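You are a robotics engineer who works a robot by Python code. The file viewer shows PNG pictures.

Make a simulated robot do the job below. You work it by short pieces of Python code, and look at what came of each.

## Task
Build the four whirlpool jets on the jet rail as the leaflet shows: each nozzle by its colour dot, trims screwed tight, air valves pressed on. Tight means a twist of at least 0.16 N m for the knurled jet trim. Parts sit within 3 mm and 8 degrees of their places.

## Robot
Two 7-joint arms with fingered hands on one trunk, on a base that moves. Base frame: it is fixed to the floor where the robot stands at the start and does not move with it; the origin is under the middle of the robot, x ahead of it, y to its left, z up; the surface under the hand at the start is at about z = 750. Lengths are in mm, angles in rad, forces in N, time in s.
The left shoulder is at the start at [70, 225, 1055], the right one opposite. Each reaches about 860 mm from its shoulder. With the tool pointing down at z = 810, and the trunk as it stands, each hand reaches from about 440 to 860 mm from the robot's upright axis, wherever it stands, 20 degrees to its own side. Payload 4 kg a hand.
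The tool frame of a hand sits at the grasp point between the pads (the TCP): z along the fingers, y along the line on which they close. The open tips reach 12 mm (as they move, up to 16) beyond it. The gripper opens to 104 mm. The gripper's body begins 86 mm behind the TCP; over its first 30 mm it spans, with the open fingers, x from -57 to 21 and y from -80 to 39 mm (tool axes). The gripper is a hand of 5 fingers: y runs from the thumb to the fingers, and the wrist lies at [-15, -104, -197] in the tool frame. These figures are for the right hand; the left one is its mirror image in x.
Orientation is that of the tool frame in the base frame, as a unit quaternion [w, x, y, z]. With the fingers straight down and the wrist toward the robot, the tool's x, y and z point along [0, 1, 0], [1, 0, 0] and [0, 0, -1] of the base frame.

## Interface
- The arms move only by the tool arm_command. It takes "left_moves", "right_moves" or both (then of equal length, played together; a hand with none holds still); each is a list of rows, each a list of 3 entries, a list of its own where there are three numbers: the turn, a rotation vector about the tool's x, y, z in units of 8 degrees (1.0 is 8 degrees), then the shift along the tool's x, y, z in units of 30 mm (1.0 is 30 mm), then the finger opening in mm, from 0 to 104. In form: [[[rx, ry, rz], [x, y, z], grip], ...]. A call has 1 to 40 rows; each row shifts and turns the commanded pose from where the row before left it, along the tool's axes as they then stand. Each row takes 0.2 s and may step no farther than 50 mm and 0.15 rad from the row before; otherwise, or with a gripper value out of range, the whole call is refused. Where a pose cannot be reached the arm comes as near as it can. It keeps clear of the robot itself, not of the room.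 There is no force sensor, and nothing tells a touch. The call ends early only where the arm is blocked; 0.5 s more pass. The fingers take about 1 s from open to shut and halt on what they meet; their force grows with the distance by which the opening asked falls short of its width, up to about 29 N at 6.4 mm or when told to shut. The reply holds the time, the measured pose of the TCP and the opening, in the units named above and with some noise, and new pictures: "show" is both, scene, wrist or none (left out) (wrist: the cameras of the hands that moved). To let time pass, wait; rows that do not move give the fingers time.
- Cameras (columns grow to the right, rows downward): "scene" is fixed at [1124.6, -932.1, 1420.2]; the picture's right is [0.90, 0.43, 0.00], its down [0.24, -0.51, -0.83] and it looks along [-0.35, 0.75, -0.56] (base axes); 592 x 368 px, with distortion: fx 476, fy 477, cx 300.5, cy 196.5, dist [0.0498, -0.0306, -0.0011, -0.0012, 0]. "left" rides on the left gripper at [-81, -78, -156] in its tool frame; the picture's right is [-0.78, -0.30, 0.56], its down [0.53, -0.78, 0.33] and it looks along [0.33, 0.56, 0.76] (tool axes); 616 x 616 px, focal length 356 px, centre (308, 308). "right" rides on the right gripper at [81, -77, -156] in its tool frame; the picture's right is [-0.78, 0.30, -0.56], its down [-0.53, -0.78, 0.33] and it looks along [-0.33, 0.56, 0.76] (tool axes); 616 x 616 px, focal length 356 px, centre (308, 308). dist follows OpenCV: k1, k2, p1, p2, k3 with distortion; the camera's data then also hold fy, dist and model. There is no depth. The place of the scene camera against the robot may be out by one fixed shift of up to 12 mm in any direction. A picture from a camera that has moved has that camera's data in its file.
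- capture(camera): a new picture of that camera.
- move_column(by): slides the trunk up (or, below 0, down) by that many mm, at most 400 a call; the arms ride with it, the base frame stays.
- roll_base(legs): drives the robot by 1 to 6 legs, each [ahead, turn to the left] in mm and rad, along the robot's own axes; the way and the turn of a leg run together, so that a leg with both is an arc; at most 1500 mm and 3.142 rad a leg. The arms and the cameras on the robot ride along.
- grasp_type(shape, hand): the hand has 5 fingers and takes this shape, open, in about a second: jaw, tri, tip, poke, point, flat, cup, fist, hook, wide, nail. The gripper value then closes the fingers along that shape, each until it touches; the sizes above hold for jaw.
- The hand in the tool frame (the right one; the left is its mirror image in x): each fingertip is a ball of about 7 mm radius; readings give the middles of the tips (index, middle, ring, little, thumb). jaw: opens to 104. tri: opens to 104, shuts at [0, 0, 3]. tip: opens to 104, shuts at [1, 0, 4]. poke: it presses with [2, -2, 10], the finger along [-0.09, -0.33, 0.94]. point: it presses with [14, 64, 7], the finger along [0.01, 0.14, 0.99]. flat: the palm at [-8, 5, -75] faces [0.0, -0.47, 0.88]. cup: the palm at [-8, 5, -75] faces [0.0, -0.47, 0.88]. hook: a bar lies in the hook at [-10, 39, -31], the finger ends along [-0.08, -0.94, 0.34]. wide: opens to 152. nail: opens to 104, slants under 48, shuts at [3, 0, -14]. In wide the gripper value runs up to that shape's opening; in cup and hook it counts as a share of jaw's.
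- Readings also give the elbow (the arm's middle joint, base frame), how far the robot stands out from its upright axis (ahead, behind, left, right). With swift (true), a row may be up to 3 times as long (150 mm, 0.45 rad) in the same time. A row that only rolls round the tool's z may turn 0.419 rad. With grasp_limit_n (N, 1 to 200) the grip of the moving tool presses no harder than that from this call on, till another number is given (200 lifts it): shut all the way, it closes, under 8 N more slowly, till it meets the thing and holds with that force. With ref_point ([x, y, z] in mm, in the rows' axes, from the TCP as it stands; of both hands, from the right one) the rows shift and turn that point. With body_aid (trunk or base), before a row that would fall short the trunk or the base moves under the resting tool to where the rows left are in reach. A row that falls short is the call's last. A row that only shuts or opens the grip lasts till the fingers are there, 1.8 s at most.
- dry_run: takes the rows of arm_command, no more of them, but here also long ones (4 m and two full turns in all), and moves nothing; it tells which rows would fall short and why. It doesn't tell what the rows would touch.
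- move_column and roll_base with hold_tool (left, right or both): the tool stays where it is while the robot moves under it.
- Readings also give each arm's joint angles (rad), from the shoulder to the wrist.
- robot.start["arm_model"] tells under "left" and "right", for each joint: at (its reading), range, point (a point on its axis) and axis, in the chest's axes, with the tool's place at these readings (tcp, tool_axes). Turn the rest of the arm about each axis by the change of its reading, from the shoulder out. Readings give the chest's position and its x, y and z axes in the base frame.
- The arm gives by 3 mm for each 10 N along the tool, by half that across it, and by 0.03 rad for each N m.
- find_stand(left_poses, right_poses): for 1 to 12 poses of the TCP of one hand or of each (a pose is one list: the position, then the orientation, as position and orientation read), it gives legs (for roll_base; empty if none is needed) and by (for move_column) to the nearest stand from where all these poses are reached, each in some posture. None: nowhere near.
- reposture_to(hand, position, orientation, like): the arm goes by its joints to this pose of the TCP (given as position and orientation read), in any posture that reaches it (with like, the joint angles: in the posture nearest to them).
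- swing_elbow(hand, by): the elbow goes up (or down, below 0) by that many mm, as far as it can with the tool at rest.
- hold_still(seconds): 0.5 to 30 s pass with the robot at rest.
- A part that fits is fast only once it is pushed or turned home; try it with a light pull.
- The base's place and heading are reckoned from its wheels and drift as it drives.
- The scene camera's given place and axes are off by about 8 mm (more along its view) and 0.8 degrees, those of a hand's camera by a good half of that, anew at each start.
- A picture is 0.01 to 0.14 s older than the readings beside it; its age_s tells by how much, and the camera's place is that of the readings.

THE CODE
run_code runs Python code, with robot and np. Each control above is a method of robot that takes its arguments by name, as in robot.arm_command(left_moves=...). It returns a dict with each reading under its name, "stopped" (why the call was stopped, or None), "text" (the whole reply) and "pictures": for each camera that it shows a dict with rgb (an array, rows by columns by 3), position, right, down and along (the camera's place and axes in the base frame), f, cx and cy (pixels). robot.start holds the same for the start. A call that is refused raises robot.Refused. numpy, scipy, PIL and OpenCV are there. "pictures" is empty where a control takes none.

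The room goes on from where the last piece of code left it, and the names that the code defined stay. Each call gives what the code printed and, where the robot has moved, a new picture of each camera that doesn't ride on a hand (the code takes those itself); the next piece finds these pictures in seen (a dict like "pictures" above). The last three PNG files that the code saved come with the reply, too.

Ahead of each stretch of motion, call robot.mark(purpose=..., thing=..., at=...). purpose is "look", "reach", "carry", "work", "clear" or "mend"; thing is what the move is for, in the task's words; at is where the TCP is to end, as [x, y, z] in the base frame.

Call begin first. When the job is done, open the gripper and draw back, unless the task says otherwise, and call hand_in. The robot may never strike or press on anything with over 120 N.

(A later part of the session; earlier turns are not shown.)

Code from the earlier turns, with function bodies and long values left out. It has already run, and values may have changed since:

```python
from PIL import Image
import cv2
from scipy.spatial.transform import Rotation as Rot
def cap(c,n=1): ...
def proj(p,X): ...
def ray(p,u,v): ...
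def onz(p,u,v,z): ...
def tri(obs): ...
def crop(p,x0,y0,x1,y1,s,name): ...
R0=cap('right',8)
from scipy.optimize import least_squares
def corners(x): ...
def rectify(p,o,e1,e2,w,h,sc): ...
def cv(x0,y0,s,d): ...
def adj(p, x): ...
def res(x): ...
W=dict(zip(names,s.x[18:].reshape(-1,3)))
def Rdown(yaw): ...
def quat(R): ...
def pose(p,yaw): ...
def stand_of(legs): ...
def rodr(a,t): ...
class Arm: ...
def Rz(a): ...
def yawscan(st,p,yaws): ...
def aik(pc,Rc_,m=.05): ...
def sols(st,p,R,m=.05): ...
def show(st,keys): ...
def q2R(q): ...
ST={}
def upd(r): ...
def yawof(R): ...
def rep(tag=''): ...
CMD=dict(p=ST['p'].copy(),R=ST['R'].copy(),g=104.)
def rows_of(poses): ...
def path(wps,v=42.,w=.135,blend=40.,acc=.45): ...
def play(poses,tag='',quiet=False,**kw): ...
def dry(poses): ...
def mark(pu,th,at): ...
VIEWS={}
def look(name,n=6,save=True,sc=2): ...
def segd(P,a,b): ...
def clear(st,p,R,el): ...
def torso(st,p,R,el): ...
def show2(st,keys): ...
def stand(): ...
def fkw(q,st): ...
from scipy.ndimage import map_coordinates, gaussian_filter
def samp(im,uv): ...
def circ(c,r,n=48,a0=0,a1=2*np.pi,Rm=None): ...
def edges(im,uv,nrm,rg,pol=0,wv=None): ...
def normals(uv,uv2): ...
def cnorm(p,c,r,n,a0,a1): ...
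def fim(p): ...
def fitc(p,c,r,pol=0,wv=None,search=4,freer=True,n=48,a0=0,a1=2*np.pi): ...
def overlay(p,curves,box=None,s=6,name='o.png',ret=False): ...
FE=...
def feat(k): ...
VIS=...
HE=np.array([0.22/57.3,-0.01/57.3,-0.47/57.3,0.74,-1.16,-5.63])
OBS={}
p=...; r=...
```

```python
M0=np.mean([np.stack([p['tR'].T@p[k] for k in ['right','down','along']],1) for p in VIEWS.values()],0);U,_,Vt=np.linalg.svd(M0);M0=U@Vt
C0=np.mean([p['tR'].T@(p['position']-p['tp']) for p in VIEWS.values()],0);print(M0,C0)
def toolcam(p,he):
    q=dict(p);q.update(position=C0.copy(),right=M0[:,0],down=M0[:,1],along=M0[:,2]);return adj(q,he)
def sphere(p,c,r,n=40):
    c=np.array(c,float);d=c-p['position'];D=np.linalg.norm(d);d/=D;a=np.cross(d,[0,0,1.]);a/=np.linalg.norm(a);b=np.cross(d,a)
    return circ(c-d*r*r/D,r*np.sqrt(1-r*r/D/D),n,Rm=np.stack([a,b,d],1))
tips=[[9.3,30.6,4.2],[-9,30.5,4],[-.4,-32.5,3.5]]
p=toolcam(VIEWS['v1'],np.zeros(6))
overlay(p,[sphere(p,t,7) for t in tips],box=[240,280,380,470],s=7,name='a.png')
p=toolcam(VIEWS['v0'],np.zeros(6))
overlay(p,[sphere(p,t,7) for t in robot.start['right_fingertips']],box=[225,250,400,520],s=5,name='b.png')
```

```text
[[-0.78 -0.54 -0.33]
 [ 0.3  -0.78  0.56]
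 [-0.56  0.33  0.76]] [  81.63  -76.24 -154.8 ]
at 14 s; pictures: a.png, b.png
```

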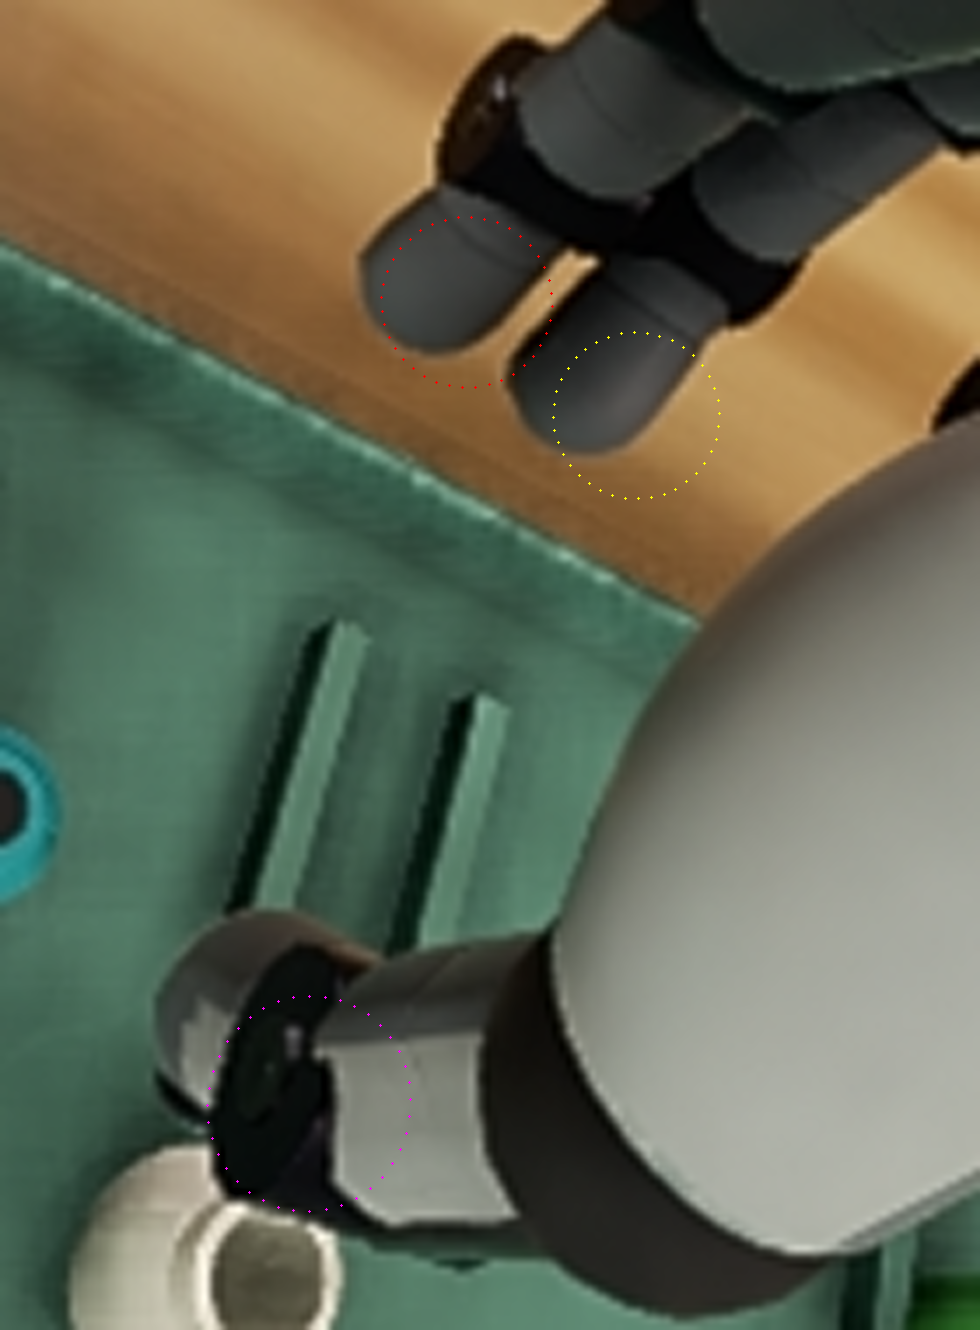

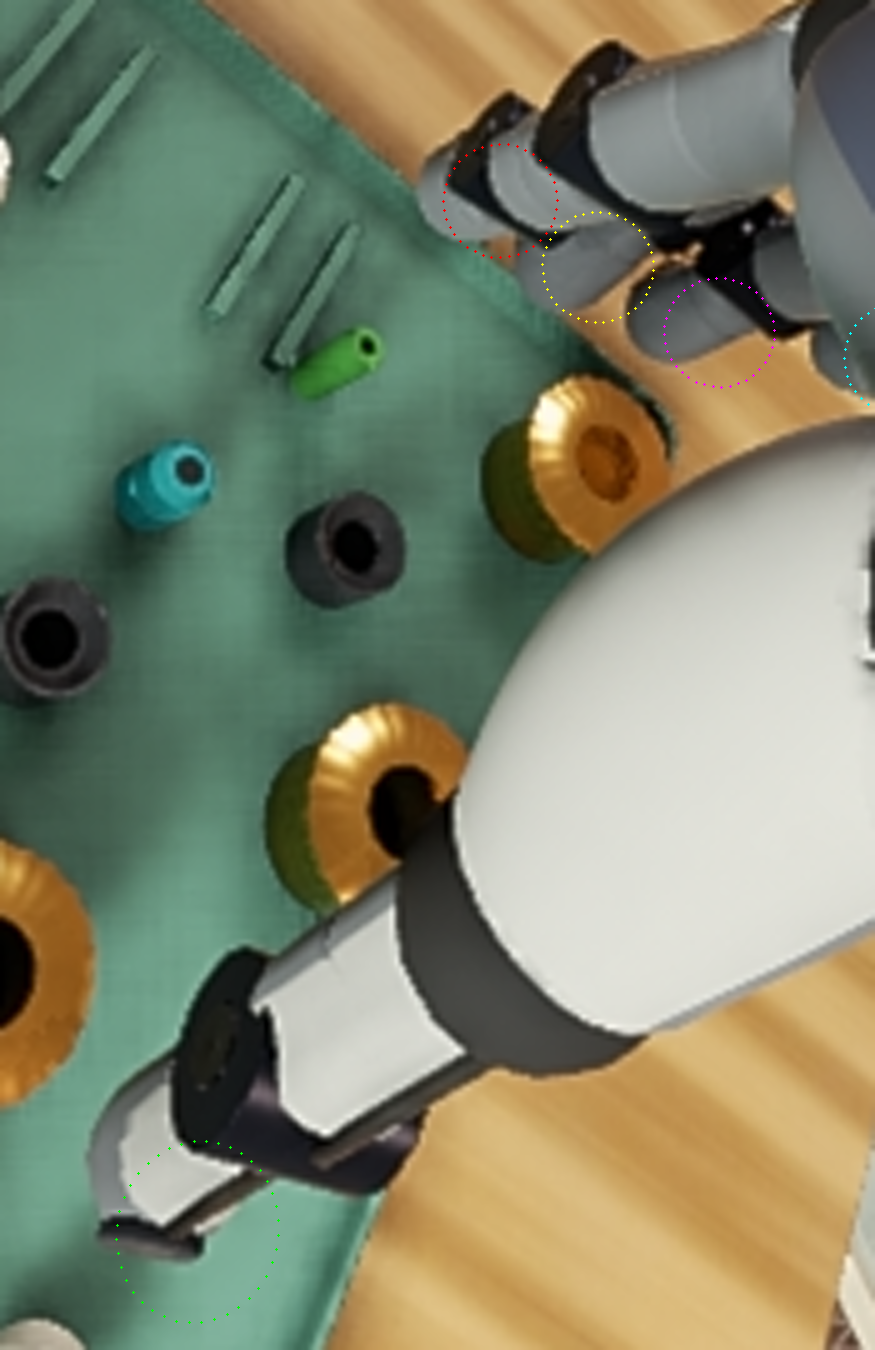

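```python
TIPOBS=[([9.0,30.6,4.0],(301.7,319.6)),([-8.8,30.5,4],(323.9,334.3)),([0,-32,3.3],(277.9,425)),([6,58.5,3],(319.6,287.6)),([-11,59,4],(339,301.6)),([-28,59.5,0],(361,312)),([0,-59.5,2],(258,482))]
GROUPS=[['r1','r2','r3','r4'],['b1','b2','b3','b4'],['J1','J2','J3','J4'],['blue','green','yellow','red'],['vA','vB'],['s1','s2','s3','s4'],['t1','t2','t3','t4'],['P1','P2']]
EPOCH={'v0':0,'v1':0,'v2':0,'v3':1,'v4':1,'v5':2}
def epadj(p,e):
    # e: dx,dy,dheading about a point amid the work
    q=dict(p);B=Rz(e[2]);o=np.array([750,-150,0.])
    q['position']=B@(p['position']-o)+o+[e[0],e[1],0]
    for k in('right','down','along'):q[k]=B@p[k]
    return q
def BA(ref,sp=.5,sa=.001,verbose=True,extra=None):
    global HE,PV,EPS
    vs=list(OBS);ks=sorted({k for v in vs for k in OBS[v]});eps=sorted(set(EPOCH[v] for v in vs)-{ref});nv=len(vs);ne=len(eps)
    idx={v:np.array([ks.index(k) for k in OBS[v]]) for v in vs};ob={v:np.array(list(OBS[v].values())) for v in vs}
    cams={v:{k:VIEWS[v][k] for k in('position','right','down','along','f','cx','cy')} for v in vs}
    def un(x): return x[:6],x[6:6+6*nv].reshape(-1,6),x[6+6*nv:6+6*nv+3*ne].reshape(-1,3),x[6+6*nv+3*ne:].reshape(-1,3)
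    TP=np.array([t[0] for t in TIPOBS]);TO=np.array([t[1] for t in TIPOBS])
    def f(x,parts=False):
        he,pv,ep,X=un(x);r=[]
        for i,v in enumerate(vs):
            q=adj(cams[v],he+pv[i])
            if EPOCH[v]!=ref:q=epadj(q,ep[eps.index(EPOCH[v])])
            r.append(((proj(q,X[idx[v]])-ob[v])/.2).ravel())
        if parts:return r
        r=[np.sign(a)*np.sqrt(2*4*(np.sqrt(1+a*a/4)-1)) for a in r]
        r+=[he[:3]/.006,he[3:]/4,(pv[:,:3]/sa).ravel(),(pv[:,3:]/sp).ravel(),(ep/[6,6,.01]).ravel()]
        tc=toolcam(cams[vs[0]],he);r.append(((proj(tc,TP)-TO)/4).ravel())
        for g in GROUPS:
            z=np.array([X[ks.index(k),2] for k in g if k in ks])
            if len(z)>1:r.append((z-z.mean())/.15)
        r.append(((X-np.array([W[k] for k in ks]))/20).ravel())
        if extra: r.append(extra(he,dict(zip(ks,X)),tc))
        return np.concatenate(r)
    x0=np.r_[HE,np.zeros(6*nv+3*ne),np.array([W[k] for k in ks]).ravel()]
    sc=np.r_[np.tile([.003]*3+[1]*3,nv+1),np.tile([1,1,.003],ne),np.ones(3*len(ks))]
    s=least_squares(f,x0,x_scale=sc,max_nfev=15);he,pv,ep,X=un(s.x);HE=he;PV=dict(zip(vs,pv));EPS=dict(zip(eps,ep));W.update(zip(ks,X.copy()))
    sd=np.sqrt(np.diag(np.linalg.inv(s.jac.T@s.jac)));D=[57.3]*3+[1]*3
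    print('cost',s.cost,'HE',he*D,'sd',sd[:6]*D,'\nepochs',ep*[1,1,57.3],'tip res',(proj(toolcam(cams[vs[0]],he),TP)-TO).ravel().round(1))
    if verbose:
        for v,a,r in zip(vs,pv,f(s.x,True)):print(v,a*D,'rms px %.2f'%(.2*np.sqrt((r**2).mean())))
        for k,x,d in zip(ks,X,un(sd)[3]):print(k,x,d)
BA(2)
```

```text
cost 18.90285333734986 HE [ 0.28  0.22 -0.38  2.35  3.19 -6.55] sd [0.14 0.13 0.16 0.94 1.06 2.38] 
epochs [[-1.48  0.16  0.06]
 [ 0.5  -0.24  0.04]] tip res [ 0.2 -0.4  0.7  0.6  0.2  1.8  0.4 -0.9 -0.1 -0.3  0.9  0.6  0.6  2.5]
v0 [ 0.03 -0.04 -0.05 -0.02 -0.05 -0.39] rms px 0.07
v1 [-0.02  0.    0.03  0.05 -0.89 -0.68] rms px 0.09
v2 [-0.04  0.04 -0.02  0.35  0.66  0.51] rms px 0.04
v3 [ 0.01  0.01  0.06 -0.07 -0.01  0.45] rms px 0.05
v4 [ 0.03 -0.03 -0.02 -0.05  0.08 -0.28] rms px 0.05
v5 [ 0.    0.01  0.   -0.3   0.12  0.35] rms px 0.06
J1 [ 920.82 -138.17  820.25] [1.69 1.68 2.22]
J2 [934.16 -43.25 820.27] [1.88 1.83 2.23]
P1 [872.43 -82.46 794.14] [1.65 1.69 2.22]
b1 [ 712.44 -213.13  778.84] [1.23 1.45 1.96]
b2 [ 607.93 -254.6   778.84] [1.23 1.45 1.95]
b3 [ 651.74 -319.83  778.85] [1.2  1.41 1.95]
b4 [ 400.2  -470.29  778.84] [1.49 1.73 1.96]
blue [ 695.09 -162.23  785.05] [1.28 1.49 1.97]
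green [ 667.5  -442.91  785.05] [1.28 1.45 1.97]
r1 [ 618.34 -178.09  754.24] [1.29 1.5  1.97]
r2 [ 590.44 -325.08  754.26] [1.25 1.46 1.97]
r3 [ 505.09 -294.83  754.25] [1.32 1.54 1.97]
r4 [ 420.47 -262.64  754.25] [1.4  1.67 1.97]
t1 [ 482.11 -196.13  788.51] [ 3.18  3.14 13.37]
t2 [ 469.15 -411.55  788.51] [ 2.8   4.8  13.37]
vA [ 692.62 -275.51  778.34] [1.2  1.41 1.97]
vB [ 606.26 -411.03  778.31] [1.27 1.44 1.96]
yellow [ 484.58 -348.46  785.05] [1.32 1.54 1.98]
at 14 s; pictures: none, as the robot has not moved
```

```python
def cam(p):
    """calibrated camera: mean of the given camera pose and the one from the TCP reading"""
    fim(p);q=dict(p);q['position']=.5*(p['position']+p['tp']+p['tR']@C0)
    M=.5*(np.stack([p['right'],p['down'],p['along']],1)+p['tR']@M0);U,_,Vt=np.linalg.svd(M);q['right'],q['down'],q['along']=(U@Vt).T
    return adj(q,HE)
def tcp_of(p):
    M=np.stack([p['right'],p['down'],p['along']],1);R=M@M0.T
    return p['position']-R@C0,R
for v in ['v4','v5']: print(tcp_of(VIEWS[v])[0],VIEWS[v]['tp'],VIEWS[v]['cp'])
CMD['p']=.5*(tcp_of(VIEWS['v5'])[0]+VIEWS['v5']['tp']);CMD['R']=Rdown(yawof(ST['R']))
mark('reach','air valve',[*W['vA'][:2],771])
play(path([([*W['vA'][:2],810],-.2,38),([*W['vA'][:2],771.5],-.2,38)],v=36))
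p=look('v6');q=cam(p);print(tcp_of(p)[0])
c,r,e=fitc(q,W['vA'],4.2,search=8,wv=[0,.7,.7]);print(c,r,e,W['vA'])
overlay(q,[circ(c,r),circ(c-[0,0,5],9.5),circ(c-[0,0,25],9.5)],box=[240,300,380,450],s=8,name='a.png')
```

```text
[ 689.36 -270.98  889.84] [ 690.  -271.   890.1] [ 690. -271.  890.]
[ 688.92 -270.18  891.19] [ 689.  -270.1  890.6] [ 690. -271.  890.]
 t=15.5 p [ 692.5 -275.6  770. ] err [-0.12 -0.09 -1.5 ] rot err(deg) [-0.16  0.02 -0.15] yaw -11.6 g 39.0 elbow [334.8, -427.3, 1058.4] q [-0.002, 1.115, -0.335, 1.642, 0.48, -0.927, 1.107] chest z 1209.3 
[ 692.39 -275.99  769.91]
[ 690.79 -280.91  778.34] 4.233592894168258 0.24757254549752525 [ 692.62 -275.51  778.34]
at 15 s; pictures: scene, w.png, a.png
```

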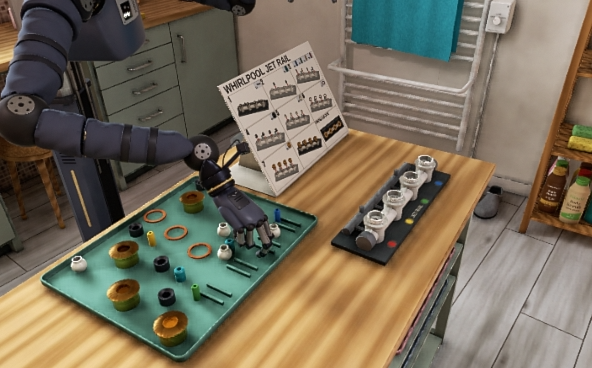

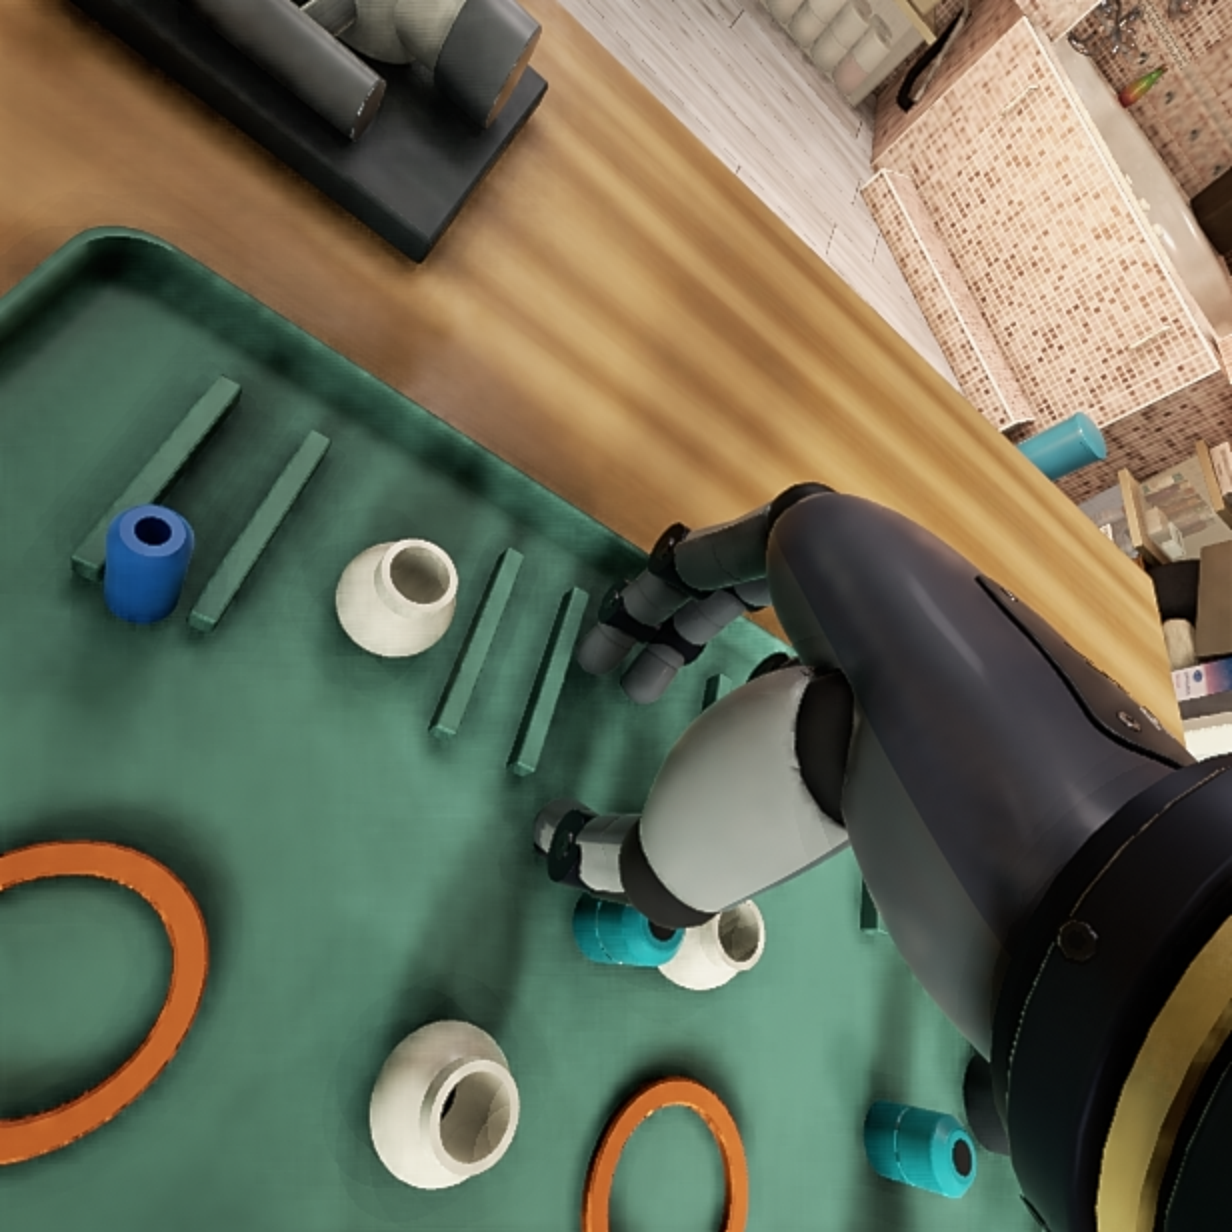

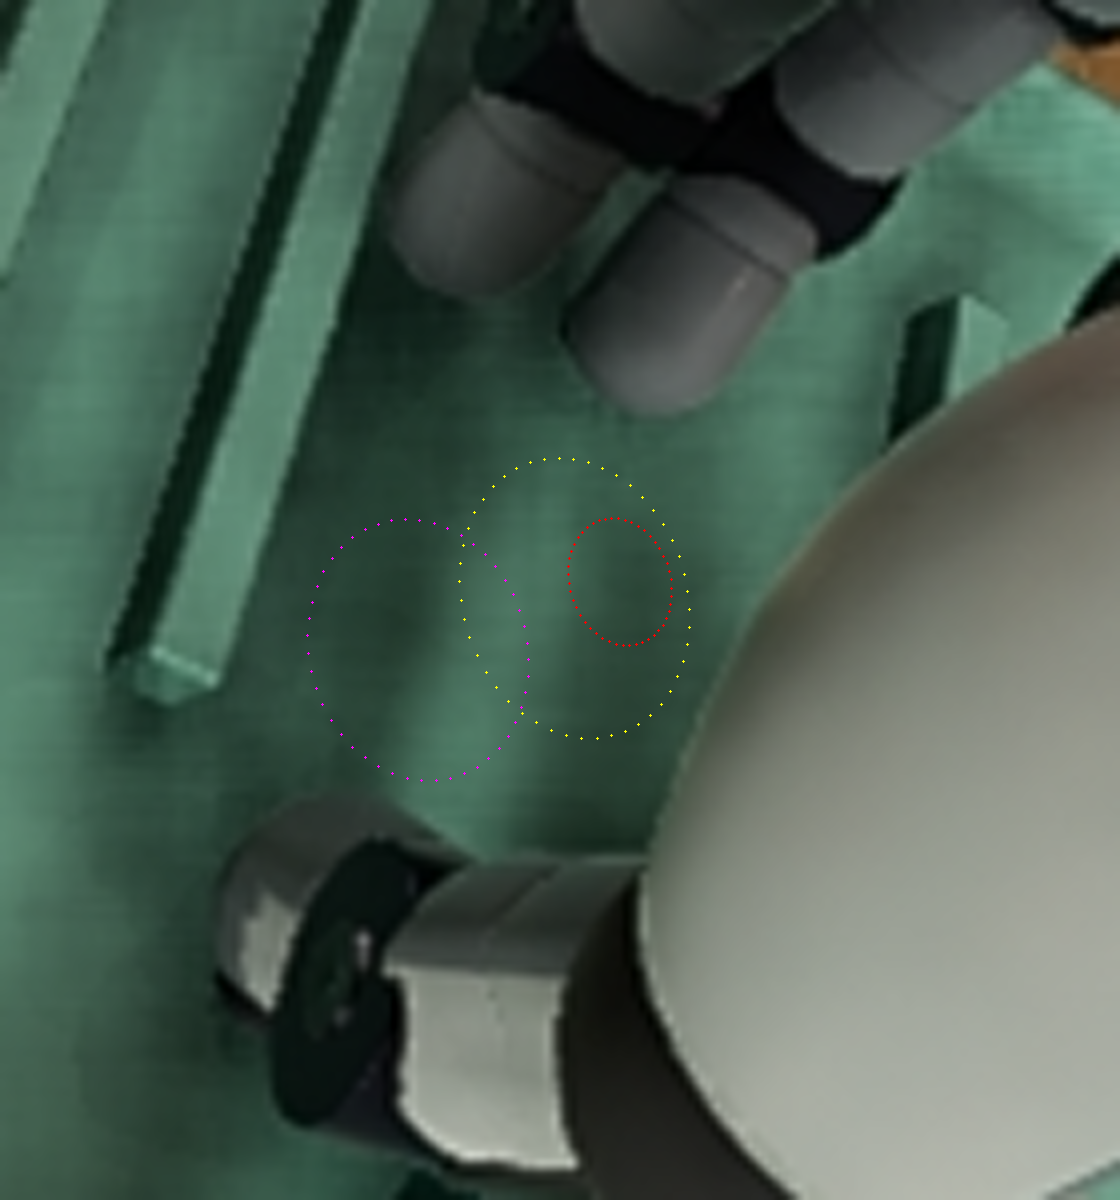

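```python
print(ST['r']['text'])
for k in 'blue b1 b2 b3 r2 vB'.split():
    r,kw=feat(k);c,r2,e=fitc(q,W[k],{'r':25.3,'b':7}.get(k[0],r) if k!='blue' else r,search=7,**kw);print(k,c-W[k],r2,e)
print('valve',onz(q,662/2,930/2,W['vA'][2]))
for u in [(522,768),(443,732),(203,622),(88,570),(577,592)]:print('rib',onz(q,u[0]/2,u[1]/2,757))
crop(p,250,390,400,510,9,'a.png');S1=cap('scene',6);crop(S1,200,190,320,290,10,'b.png')
```

```text
time: 15.5
left_position: [566.2, 334.1, 1139.8]
left_orientation: [-0.002, 0.548, 0.837, -0.001]
left_grip_width: 103.5
left_shape: jaw
left_fingertips: [[-6.1, 57.6, 3.4], [11.2, 59.3, 4.1], [27.9, 60.0, -0.2], [43.3, 57.3, -19.1], [0.2, -59.3, 2.9]]
left_joint angles: [1.187, 0.171, -0.567, 1.649, 0.459, -2.011, 0.639]
left_elbow: [289.2, 411.3, 1101.0]
right_position: [692.5, -275.6, 770.0]
right_orientation: [0.001, 0.775, 0.632, -0.001]
right_grip_width: 39.0
right_shape: tri
right_fingertips: [[8.7, 25.9, 4.2], [-9.3, 25.2, 3.8], [-24.6, -7.0, -55.0], [-37.2, -8.0, -62.2], [-0.7, -26.0, 2.7]]
right_joint angles: [-0.002, 1.115, -0.335, 1.642, 0.48, -0.927, 1.107]
right_elbow: [334.8, -427.3, 1058.4]
right joints allow a turn about the tool's z of: [2.618, -0.524]
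trunk travel left (down, up): [-704.0, 236.0]
robot x, y, heading: [49.6, 8.4, 0.41]
stands out: [680.0, 270.0, 340.0, 590.0]
chest position: [49.9, 10.2, 1209.3]
chest axes: [[0.9159, 0.4013, 0.0], [-0.4013, 0.9159, 0.0001], [0.0001, -0.0001, 1.0]]
blue [-0.1  -0.33  0.  ] 2.9076321703270005 0.07969713349956781
b1 [-0.05 -0.43  0.  ] 7.306836312548803 0.08788925108430715
b2 [-0.24 -0.55  0.  ] 7.3072561222554935 0.08180921210712536
b3 [-0.08 -0.91  0.  ] 7.2809483581935455 0.0711113639422816
r2 [-0.9  -0.88  0.  ] 26.001610211891407 0.11720098579656832
vB [-0.22 -1.25  0.  ] 4.438626777130342 0.1288231473911506
valve [ 647.79 -295.77  778.34]
rib [ 682.21 -259.76  757.  ]
rib [ 684.83 -235.96  757.  ]
rib [ 691.57 -175.9   757.  ]
rib [ 694.08 -152.31  757.  ]
rib [ 740.91 -265.97  757.  ]
at 15 s; pictures: a.png, b.png
```

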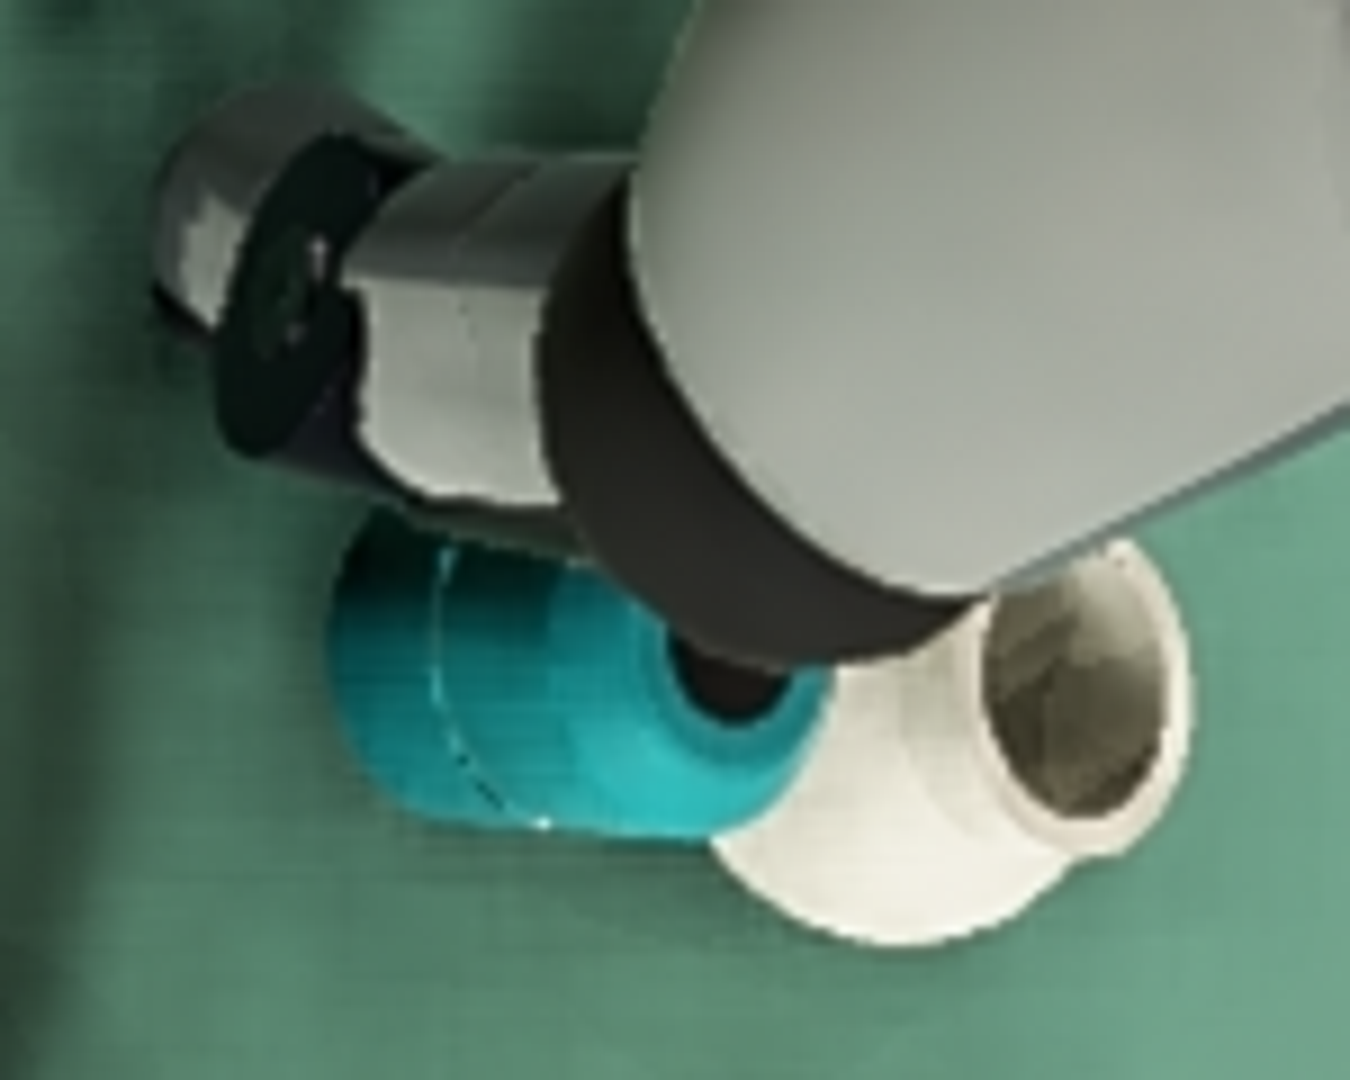

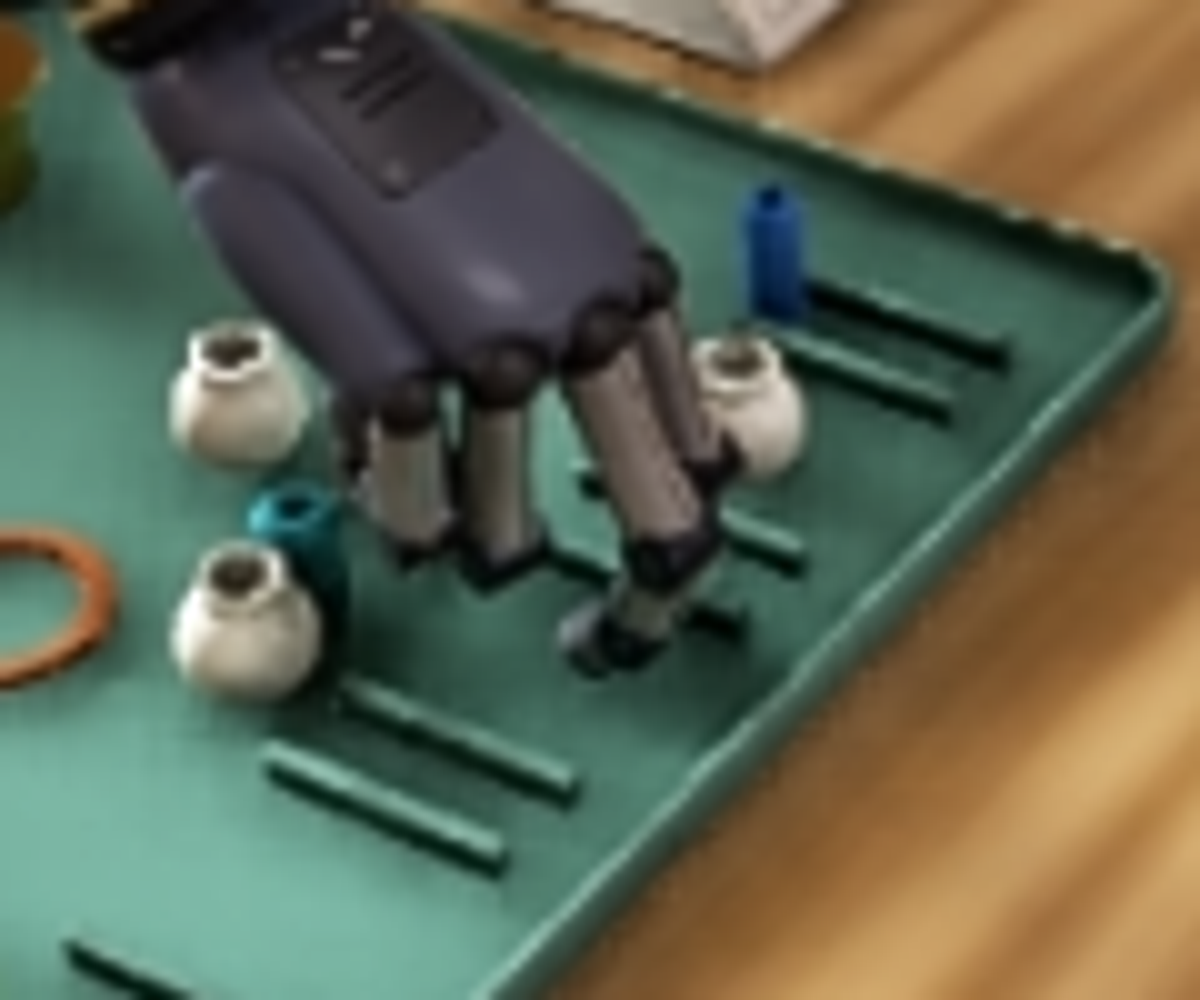

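```python
p=look('v6b',save=False);q=cam(p)
def valvecurves(c): c=np.array(c);return [circ(c,4.3),circ(c-[0,0,5],10),circ(c-[0,0,26],10),circ(c-[0,0,17],10)]
cA=onz(q,662/2,927/2,W['vA'][2]);print(cA)
overlay(q,valvecurves(cA),box=[270,420,400,510],s=8,name='a.png')
overlay(q,valvecurves(W['vB']+[-.2,-1.2,0]),box=[410,530,510,616],s=8,name='b.png')
print(np.abs(VIEWS['v6b']['rgb'].astype(int)-VIEWS['v6']['rgb'])[430:500,280:390].max())
print(robot.capture(camera='scene')['text'])
```

```text
[ 648.46 -295.68  778.34]
4
taken
at 15 s; pictures: a.png, b.png
```

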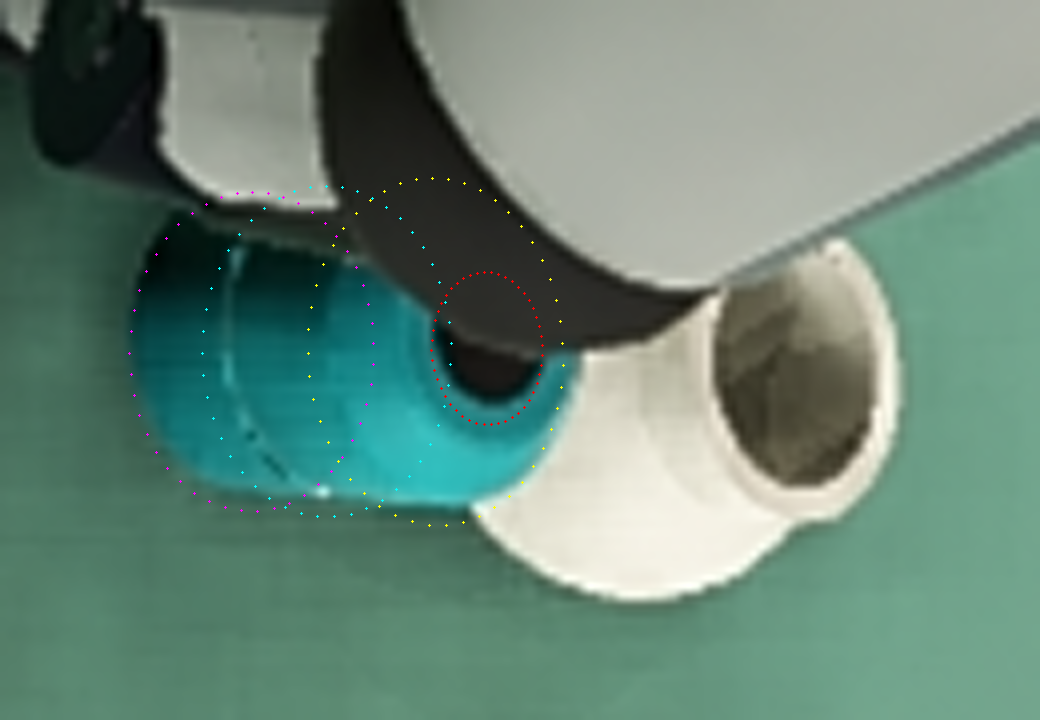

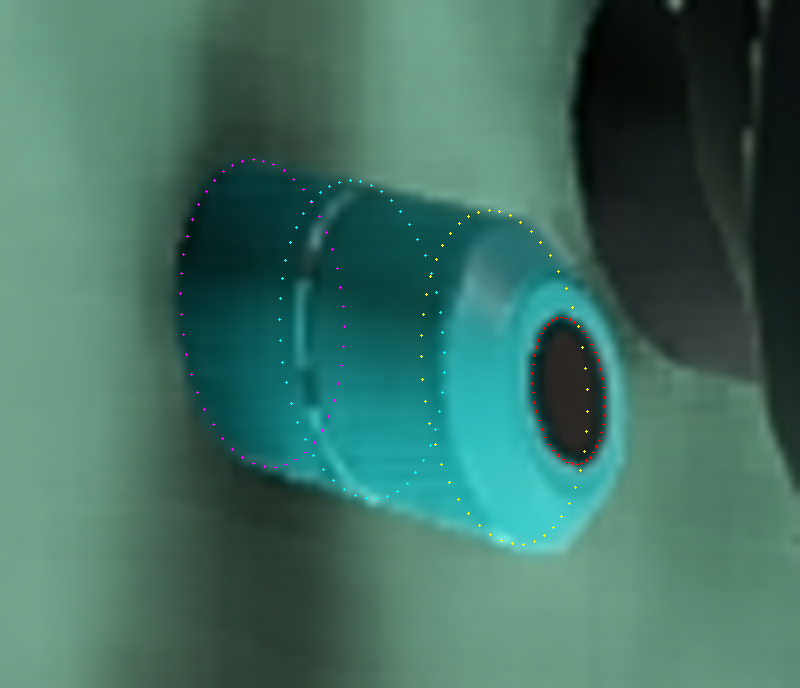

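```python
OBS['v6']={};EPOCH['v6']=2
q=cam(VIEWS['v6'])
for k in 'blue b1 b2 b3 vB'.split():
    r,kw=feat(k);c,r2,e=fitc(q,W[k],{'b':7.2,'v':4.3}.get(k[0],r) if k!='blue' else r,search=7,**kw);OBS['v6'][k]=proj(q,c)[0]
W['vA2']=np.array([649.6,-295,778.3]);GROUPS[4].append('vA2')
CMD['p']=CMD['p']+[0,0,-1.3]
mark('mend','air valve',[649.6,-295,800])
ps=path([([692.6,-275.5,806],-.2,38),([649.6,-295,808],.33,38),([649.6,-295,798],.33,38)],v=30,blend=12)
print(dry(ps))
play(ps)
p=look('v7');q=cam(p);print(tcp_of(p)[0])
c,r,e=fitc(q,W['vA2'],4.3,search=8,wv=[0,.7,.7]);print(c,r,e)
```

```text
every row is in reach
right fingertips at the last pose, as now bent (base frame): [[672.0, -278.0, 795.0], [678.0, -295.0, 795.0], [652.0, -321.0, 854.0], [655.0, -332.0, 861.0], [626.0, -303.0, 796.0]]
 t=17.3 p [ 650.5 -294.   796.8] err [ 0.9  1.  -1.2] rot err(deg) [-0.11 -0.35 -0.36] yaw 18.6 g 39.0 elbow [348.8, -466.1, 1191.5] q [-0.374, 1.55, -0.314, 1.724, 0.817, -0.323, 0.815] chest z 1209.5 
[ 650.31 -296.26  797.91]
[ 651.06 -293.84  778.3 ] 4.3766515896867215 0.08243795478107711
at 17 s; pictures: scene, w.png
```

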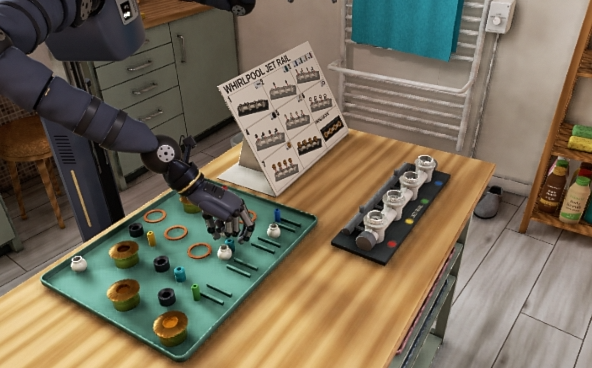

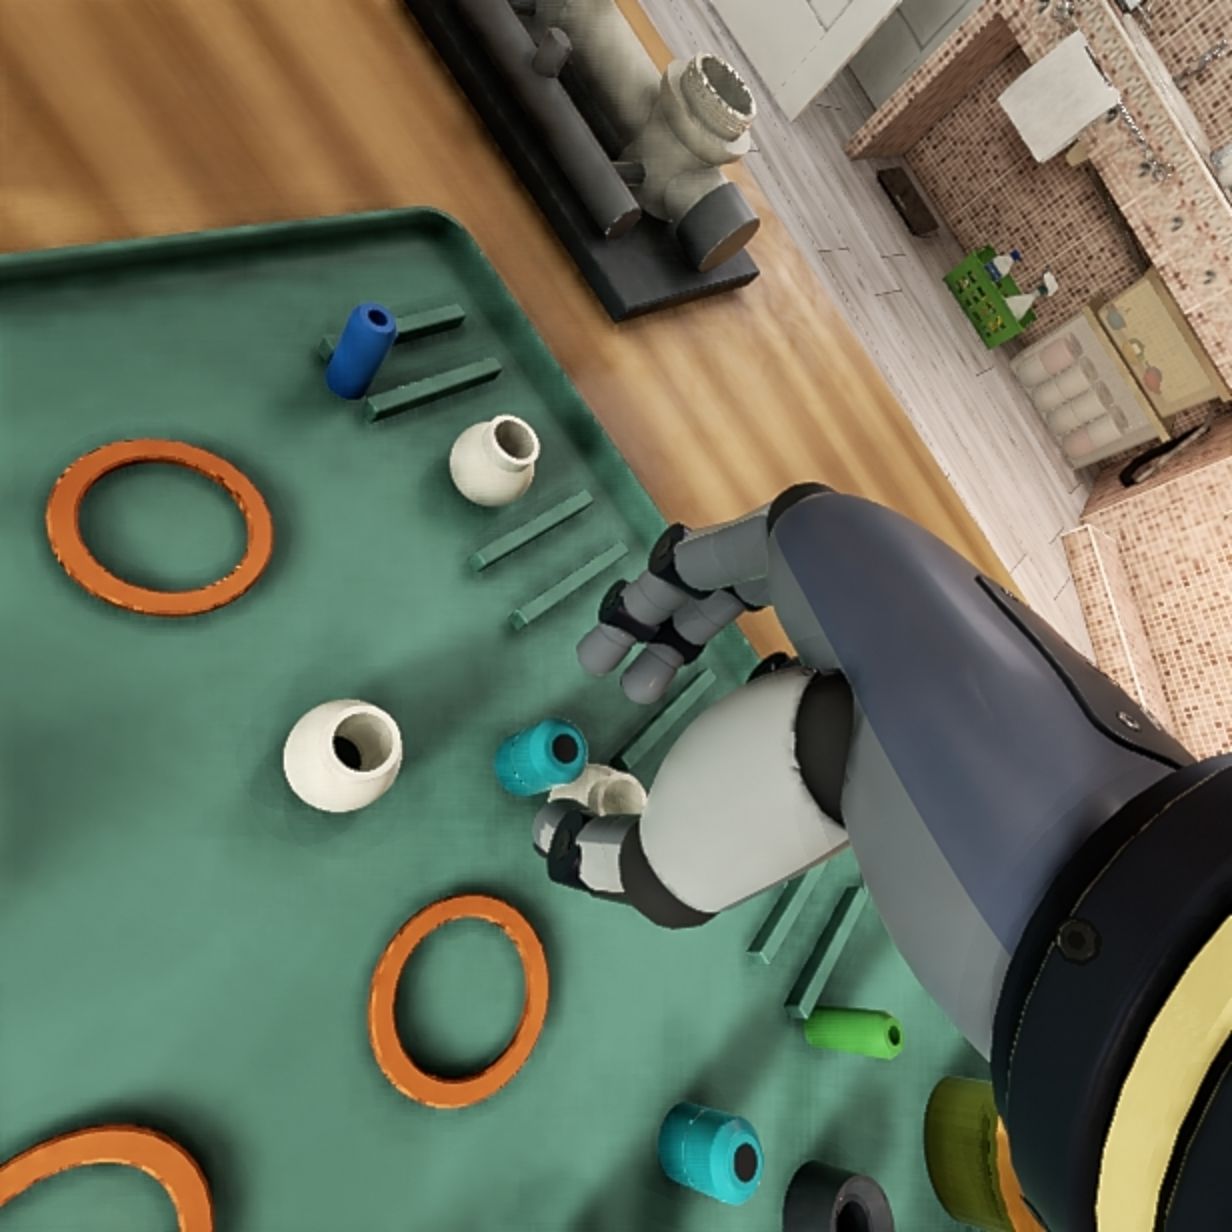

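```python
def rawcam(p):
    q={k:p[k] for k in('f','cx','cy')};q['position']=.5*(p['position']+p['tp']+p['tR']@C0)
    M=.5*(np.stack([p['right'],p['down'],p['along']],1)+p['tR']@M0);U,_,Vt=np.linalg.svd(M);q['right'],q['down'],q['along']=(U@Vt).T
    return q
def BA(ref,sp=.7,sa=.001,verbose=True,extra=None,only=None):
    global HE,PV,EPS
    vs=list(OBS) if only is None else only;ks=sorted({k for v in vs for k in OBS[v]});eps=sorted(set(EPOCH[v] for v in vs)-{ref});nv=len(vs);ne=len(eps)
    idx={v:np.array([ks.index(k) for k in OBS[v]]) for v in vs};ob={v:np.array(list(OBS[v].values())) for v in vs}
    cams={v:rawcam(VIEWS[v]) for v in vs}
    def un(x): return x[:6],x[6:6+6*nv].reshape(-1,6),x[6+6*nv:6+6*nv+3*ne].reshape(-1,3),x[6+6*nv+3*ne:].reshape(-1,3)
    TP=np.array([t[0] for t in TIPOBS]);TO=np.array([t[1] for t in TIPOBS]);Wk=np.array([W[k] for k in ks])
    def f(x,parts=False):
        he,pv,ep,X=un(x);r=[]
        for i,v in enumerate(vs):
            q=adj(cams[v],he+pv[i])
            if EPOCH[v]!=ref:q=epadj(q,ep[eps.index(EPOCH[v])])
            r.append(((proj(q,X[idx[v]])-ob[v])/.2).ravel())
        if parts:return r
        r=[np.sign(a)*np.sqrt(2*4*(np.sqrt(1+a*a/4)-1)) for a in r]
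        r+=[he[:3]/.006,he[3:]/4,(pv[:,:3]/sa).ravel(),(pv[:,3:]/sp).ravel(),(ep/[6,6,.01]).ravel()]
        tc=toolcam(cams[vs[0]],he);r.append(((proj(tc,TP)-TO)/4).ravel())
        for g in GROUPS:
            z=np.array([X[ks.index(k),2] for k in g if k in ks])
            if len(z)>1:r.append((z-z.mean())/.15)
        r.append(((X-Wk)/20).ravel())
        if extra: r.append(extra(he,dict(zip(ks,X)),tc))
        return np.concatenate(r)
    x0=np.r_[HE,np.zeros(6*nv+3*ne),Wk.ravel()]
    sc=np.r_[np.tile([.003]*3+[1]*3,nv+1),np.tile([1,1,.003],ne),np.ones(3*len(ks))]
    s=least_squares(f,x0,x_scale=sc,max_nfev=12);he,pv,ep,X=un(s.x);HE=he;PV=dict(zip(vs,pv));EPS=dict(zip(eps,ep));W.update(zip(ks,X.copy()))
    sd=np.sqrt(np.diag(np.linalg.inv(s.jac.T@s.jac)));D=[57.3]*3+[1]*3
    print('cost %.1f'%s.cost,'HE',he*D,'sd',sd[:6]*D,'\nepochs',(ep*[1,1,57.3]).ravel(),'tip res',(proj(toolcam(cams[vs[0]],he),TP)-TO).ravel().round(1))
    if verbose:
        for v,a,r in zip(vs,pv,f(s.x,True)):print(v,a*D,'rms px %.2f'%(.2*np.sqrt((r**2).mean())))
        print('; '.join('%s %s'%(k,x.round(1)) for k,x in zip(ks,X)))
FE.update(v=(4.3,dict(wv=[0,.7,.7])),b=(7.1,dict(pol=1)),r=(25.3,dict(wv=[-.8,.3,.3])),J=(15.5,dict(pol=1)),t=(12.4,dict(pol=1)),P=(4.8,dict(pol=-1)))
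def observe(v,keys,ep,search=7):
    q=cam(VIEWS[v]);OBS.setdefault(v,{});EPOCH[v]=ep;o=''
    for k in keys.split():
        r,kw=feat(k);c,r2,e=fitc(q,W[k],r,search=search,**kw);OBS[v][k]=proj(q,c)[0];o+=' %s(%.1f,%.1f r%.2f e%.2f)'%(k,*(c-W[k])[:2],r2,e)
    print(v,o)
observe('v7','blue b1 b2 r1 r2 vA2 vB green J1',2)
BA(2)
```

```text
v7  blue(1.3,1.4 r2.79 e0.06) b1(1.5,1.5 r7.18 e0.07) b2(1.4,1.4 r7.26 e0.08) r1(1.1,1.4 r25.57 e0.14) r2(1.2,1.5 r25.53 e0.25) vA2(1.5,1.2 r4.38 e0.08) vB(1.3,1.5 r4.39 e0.10) green(1.4,1.5 r2.81 e0.07) J1(2.2,1.5 r15.55 e0.22)
cost 16.1 HE [ 0.18  0.11 -0.34  2.44  2.8  -7.92] sd [0.13 0.1  0.16 0.87 1.01 1.94] 
epochs [-0.6   0.28  0.11  0.48 -0.21  0.06] tip res [ 0.8 -0.4  1.1  0.4  1.1  1.   0.8 -0.8  0.3 -0.3  1.2  0.5  1.7  1.1]
v0 [-0.01 -0.03  0.01 -0.46 -0.17 -0.02] rms px 0.08
v1 [-0.02 -0.01 -0.01  0.09 -0.55 -0.13] rms px 0.09
v2 [-0.01  0.01 -0.03  0.5   0.58  0.02] rms px 0.03
v3 [ 0.04 -0.   -0.01  0.12  0.08  0.2 ] rms px 0.05
v4 [-0.02  0.    0.03 -0.17 -0.05 -0.13] rms px 0.04
v5 [-0.    0.03  0.02 -0.11 -0.27  0.3 ] rms px 0.06
v6 [ 0.02 -0.02  0.01 -0.44 -0.37  0.  ] rms px 0.04
v7 [ 0.01  0.01 -0.02  0.15  0.73 -0.44] rms px 0.08
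J1 [ 920.  -137.3  821.2]; J2 [933.5 -42.4 821.3]; P1 [871.6 -81.6 795.5]; b1 [ 711.7 -211.9  780.5]; b2 [ 607.4 -253.3  780.5]; b3 [ 651.1 -318.3  780.5]; b4 [ 400.  -468.7  780.5]; blue [ 694.5 -161.1  786.4]; green [ 666.8 -441.1  786.4]; r1 [ 617.8 -176.9  755.7]; r2 [ 589.9 -323.7  755.7]; r3 [ 504.8 -293.5  755.7]; r4 [ 420.3 -261.3  755.7]; t1 [ 482.3 -194.6  788.5]; t2 [ 469.2 -410.6  788.5]; vA [ 691.9 -274.2  779.8]; vA2 [ 649.1 -293.9  779.8]; vB [ 605.7 -409.4  779.8]; yellow [ 484.4 -347.1  786.4]
at 17 s; pictures: none, as the robot has not moved
```

```python
def est(p):
    """best estimate of the TCP pose for a view"""
    a,Ra=tcp_of(p);return .5*(a+p['tp']),Rot.from_matrix([Ra,p['tR']]).mean().as_matrix()
def rel(p,k,r=None,kw=None,search=8,c0=None):
    """where feature k is seen in this view, and the commanded point that puts the TCP over it"""
    q=cam(p);r0,kw0=feat(k);c,r2,e=fitc(q,W[k] if c0 is None else c0,r or r0,search=search,**(kw or kw0));t,R=est(p)
    return c,c-t+p['cp'],r2,e
c,g,r,e=rel(VIEWS['v7'],'vA2');print(c,g,r,e)
mark('reach','air valve',[g[0],g[1],772.5])
play(path([([g[0],g[1],g[2]-7.3],.33,38)],v=22))
p=look('v8',save=False);c,g2,r,e=rel(p,'vA2');print(c,g2-CMD['p'],r,e)
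if np.linalg.norm((g2-CMD['p'])[:2])<2.5 and e<.15:
    play([(CMD['p'],CMD['R'],0)],grasp_limit_n=20);print(ST['r']['right_fingertips'])
p=look('v9',save=False)
crop(VIEWS['v8'],240,300,380,450,6,'a.png');crop(p,240,300,380,450,6,'b.png')
```

```text
[ 649.61 -293.21  779.81] [ 648.8  -293.08  780.46] 4.358286057427217 0.07661609352710855
 t=18.3 p [ 650.1 -293.6  773.7] err [ 1.3  -0.52  0.54] rot err(deg) [-0.2  -0.28  0.06] yaw 19.0 g 39.0 elbow [335.7, -466.2, 1150.8] q [-0.295, 1.429, -0.34, 1.674, 0.862, -0.365, 0.653] chest z 1209.5 
[ 648.89 -293.94  779.81] [-0.77  0.26  5.77] 4.371239346326505 0.08927402807384789
 t=20.0 p [ 650.2 -293.5  774. ] err [ 1.4  -0.42  0.84] rot err(deg) [-0.2  -0.28  0.06] yaw 19.0 g 14.1 elbow [335.7, -466.2, 1150.8] q [-0.295, 1.429, -0.339, 1.674, 0.86, -0.365, 0.654] chest z 1209.5 
[[8.5, 12.9, 4.1], [-7.8, 11.4, 2.4], [-25.0, -6.9, -57.2], [-35.7, -7.9, -63.9], [0.9, -15.0, 1.2]]
at 20 s; pictures: scene, a.png, b.png
```

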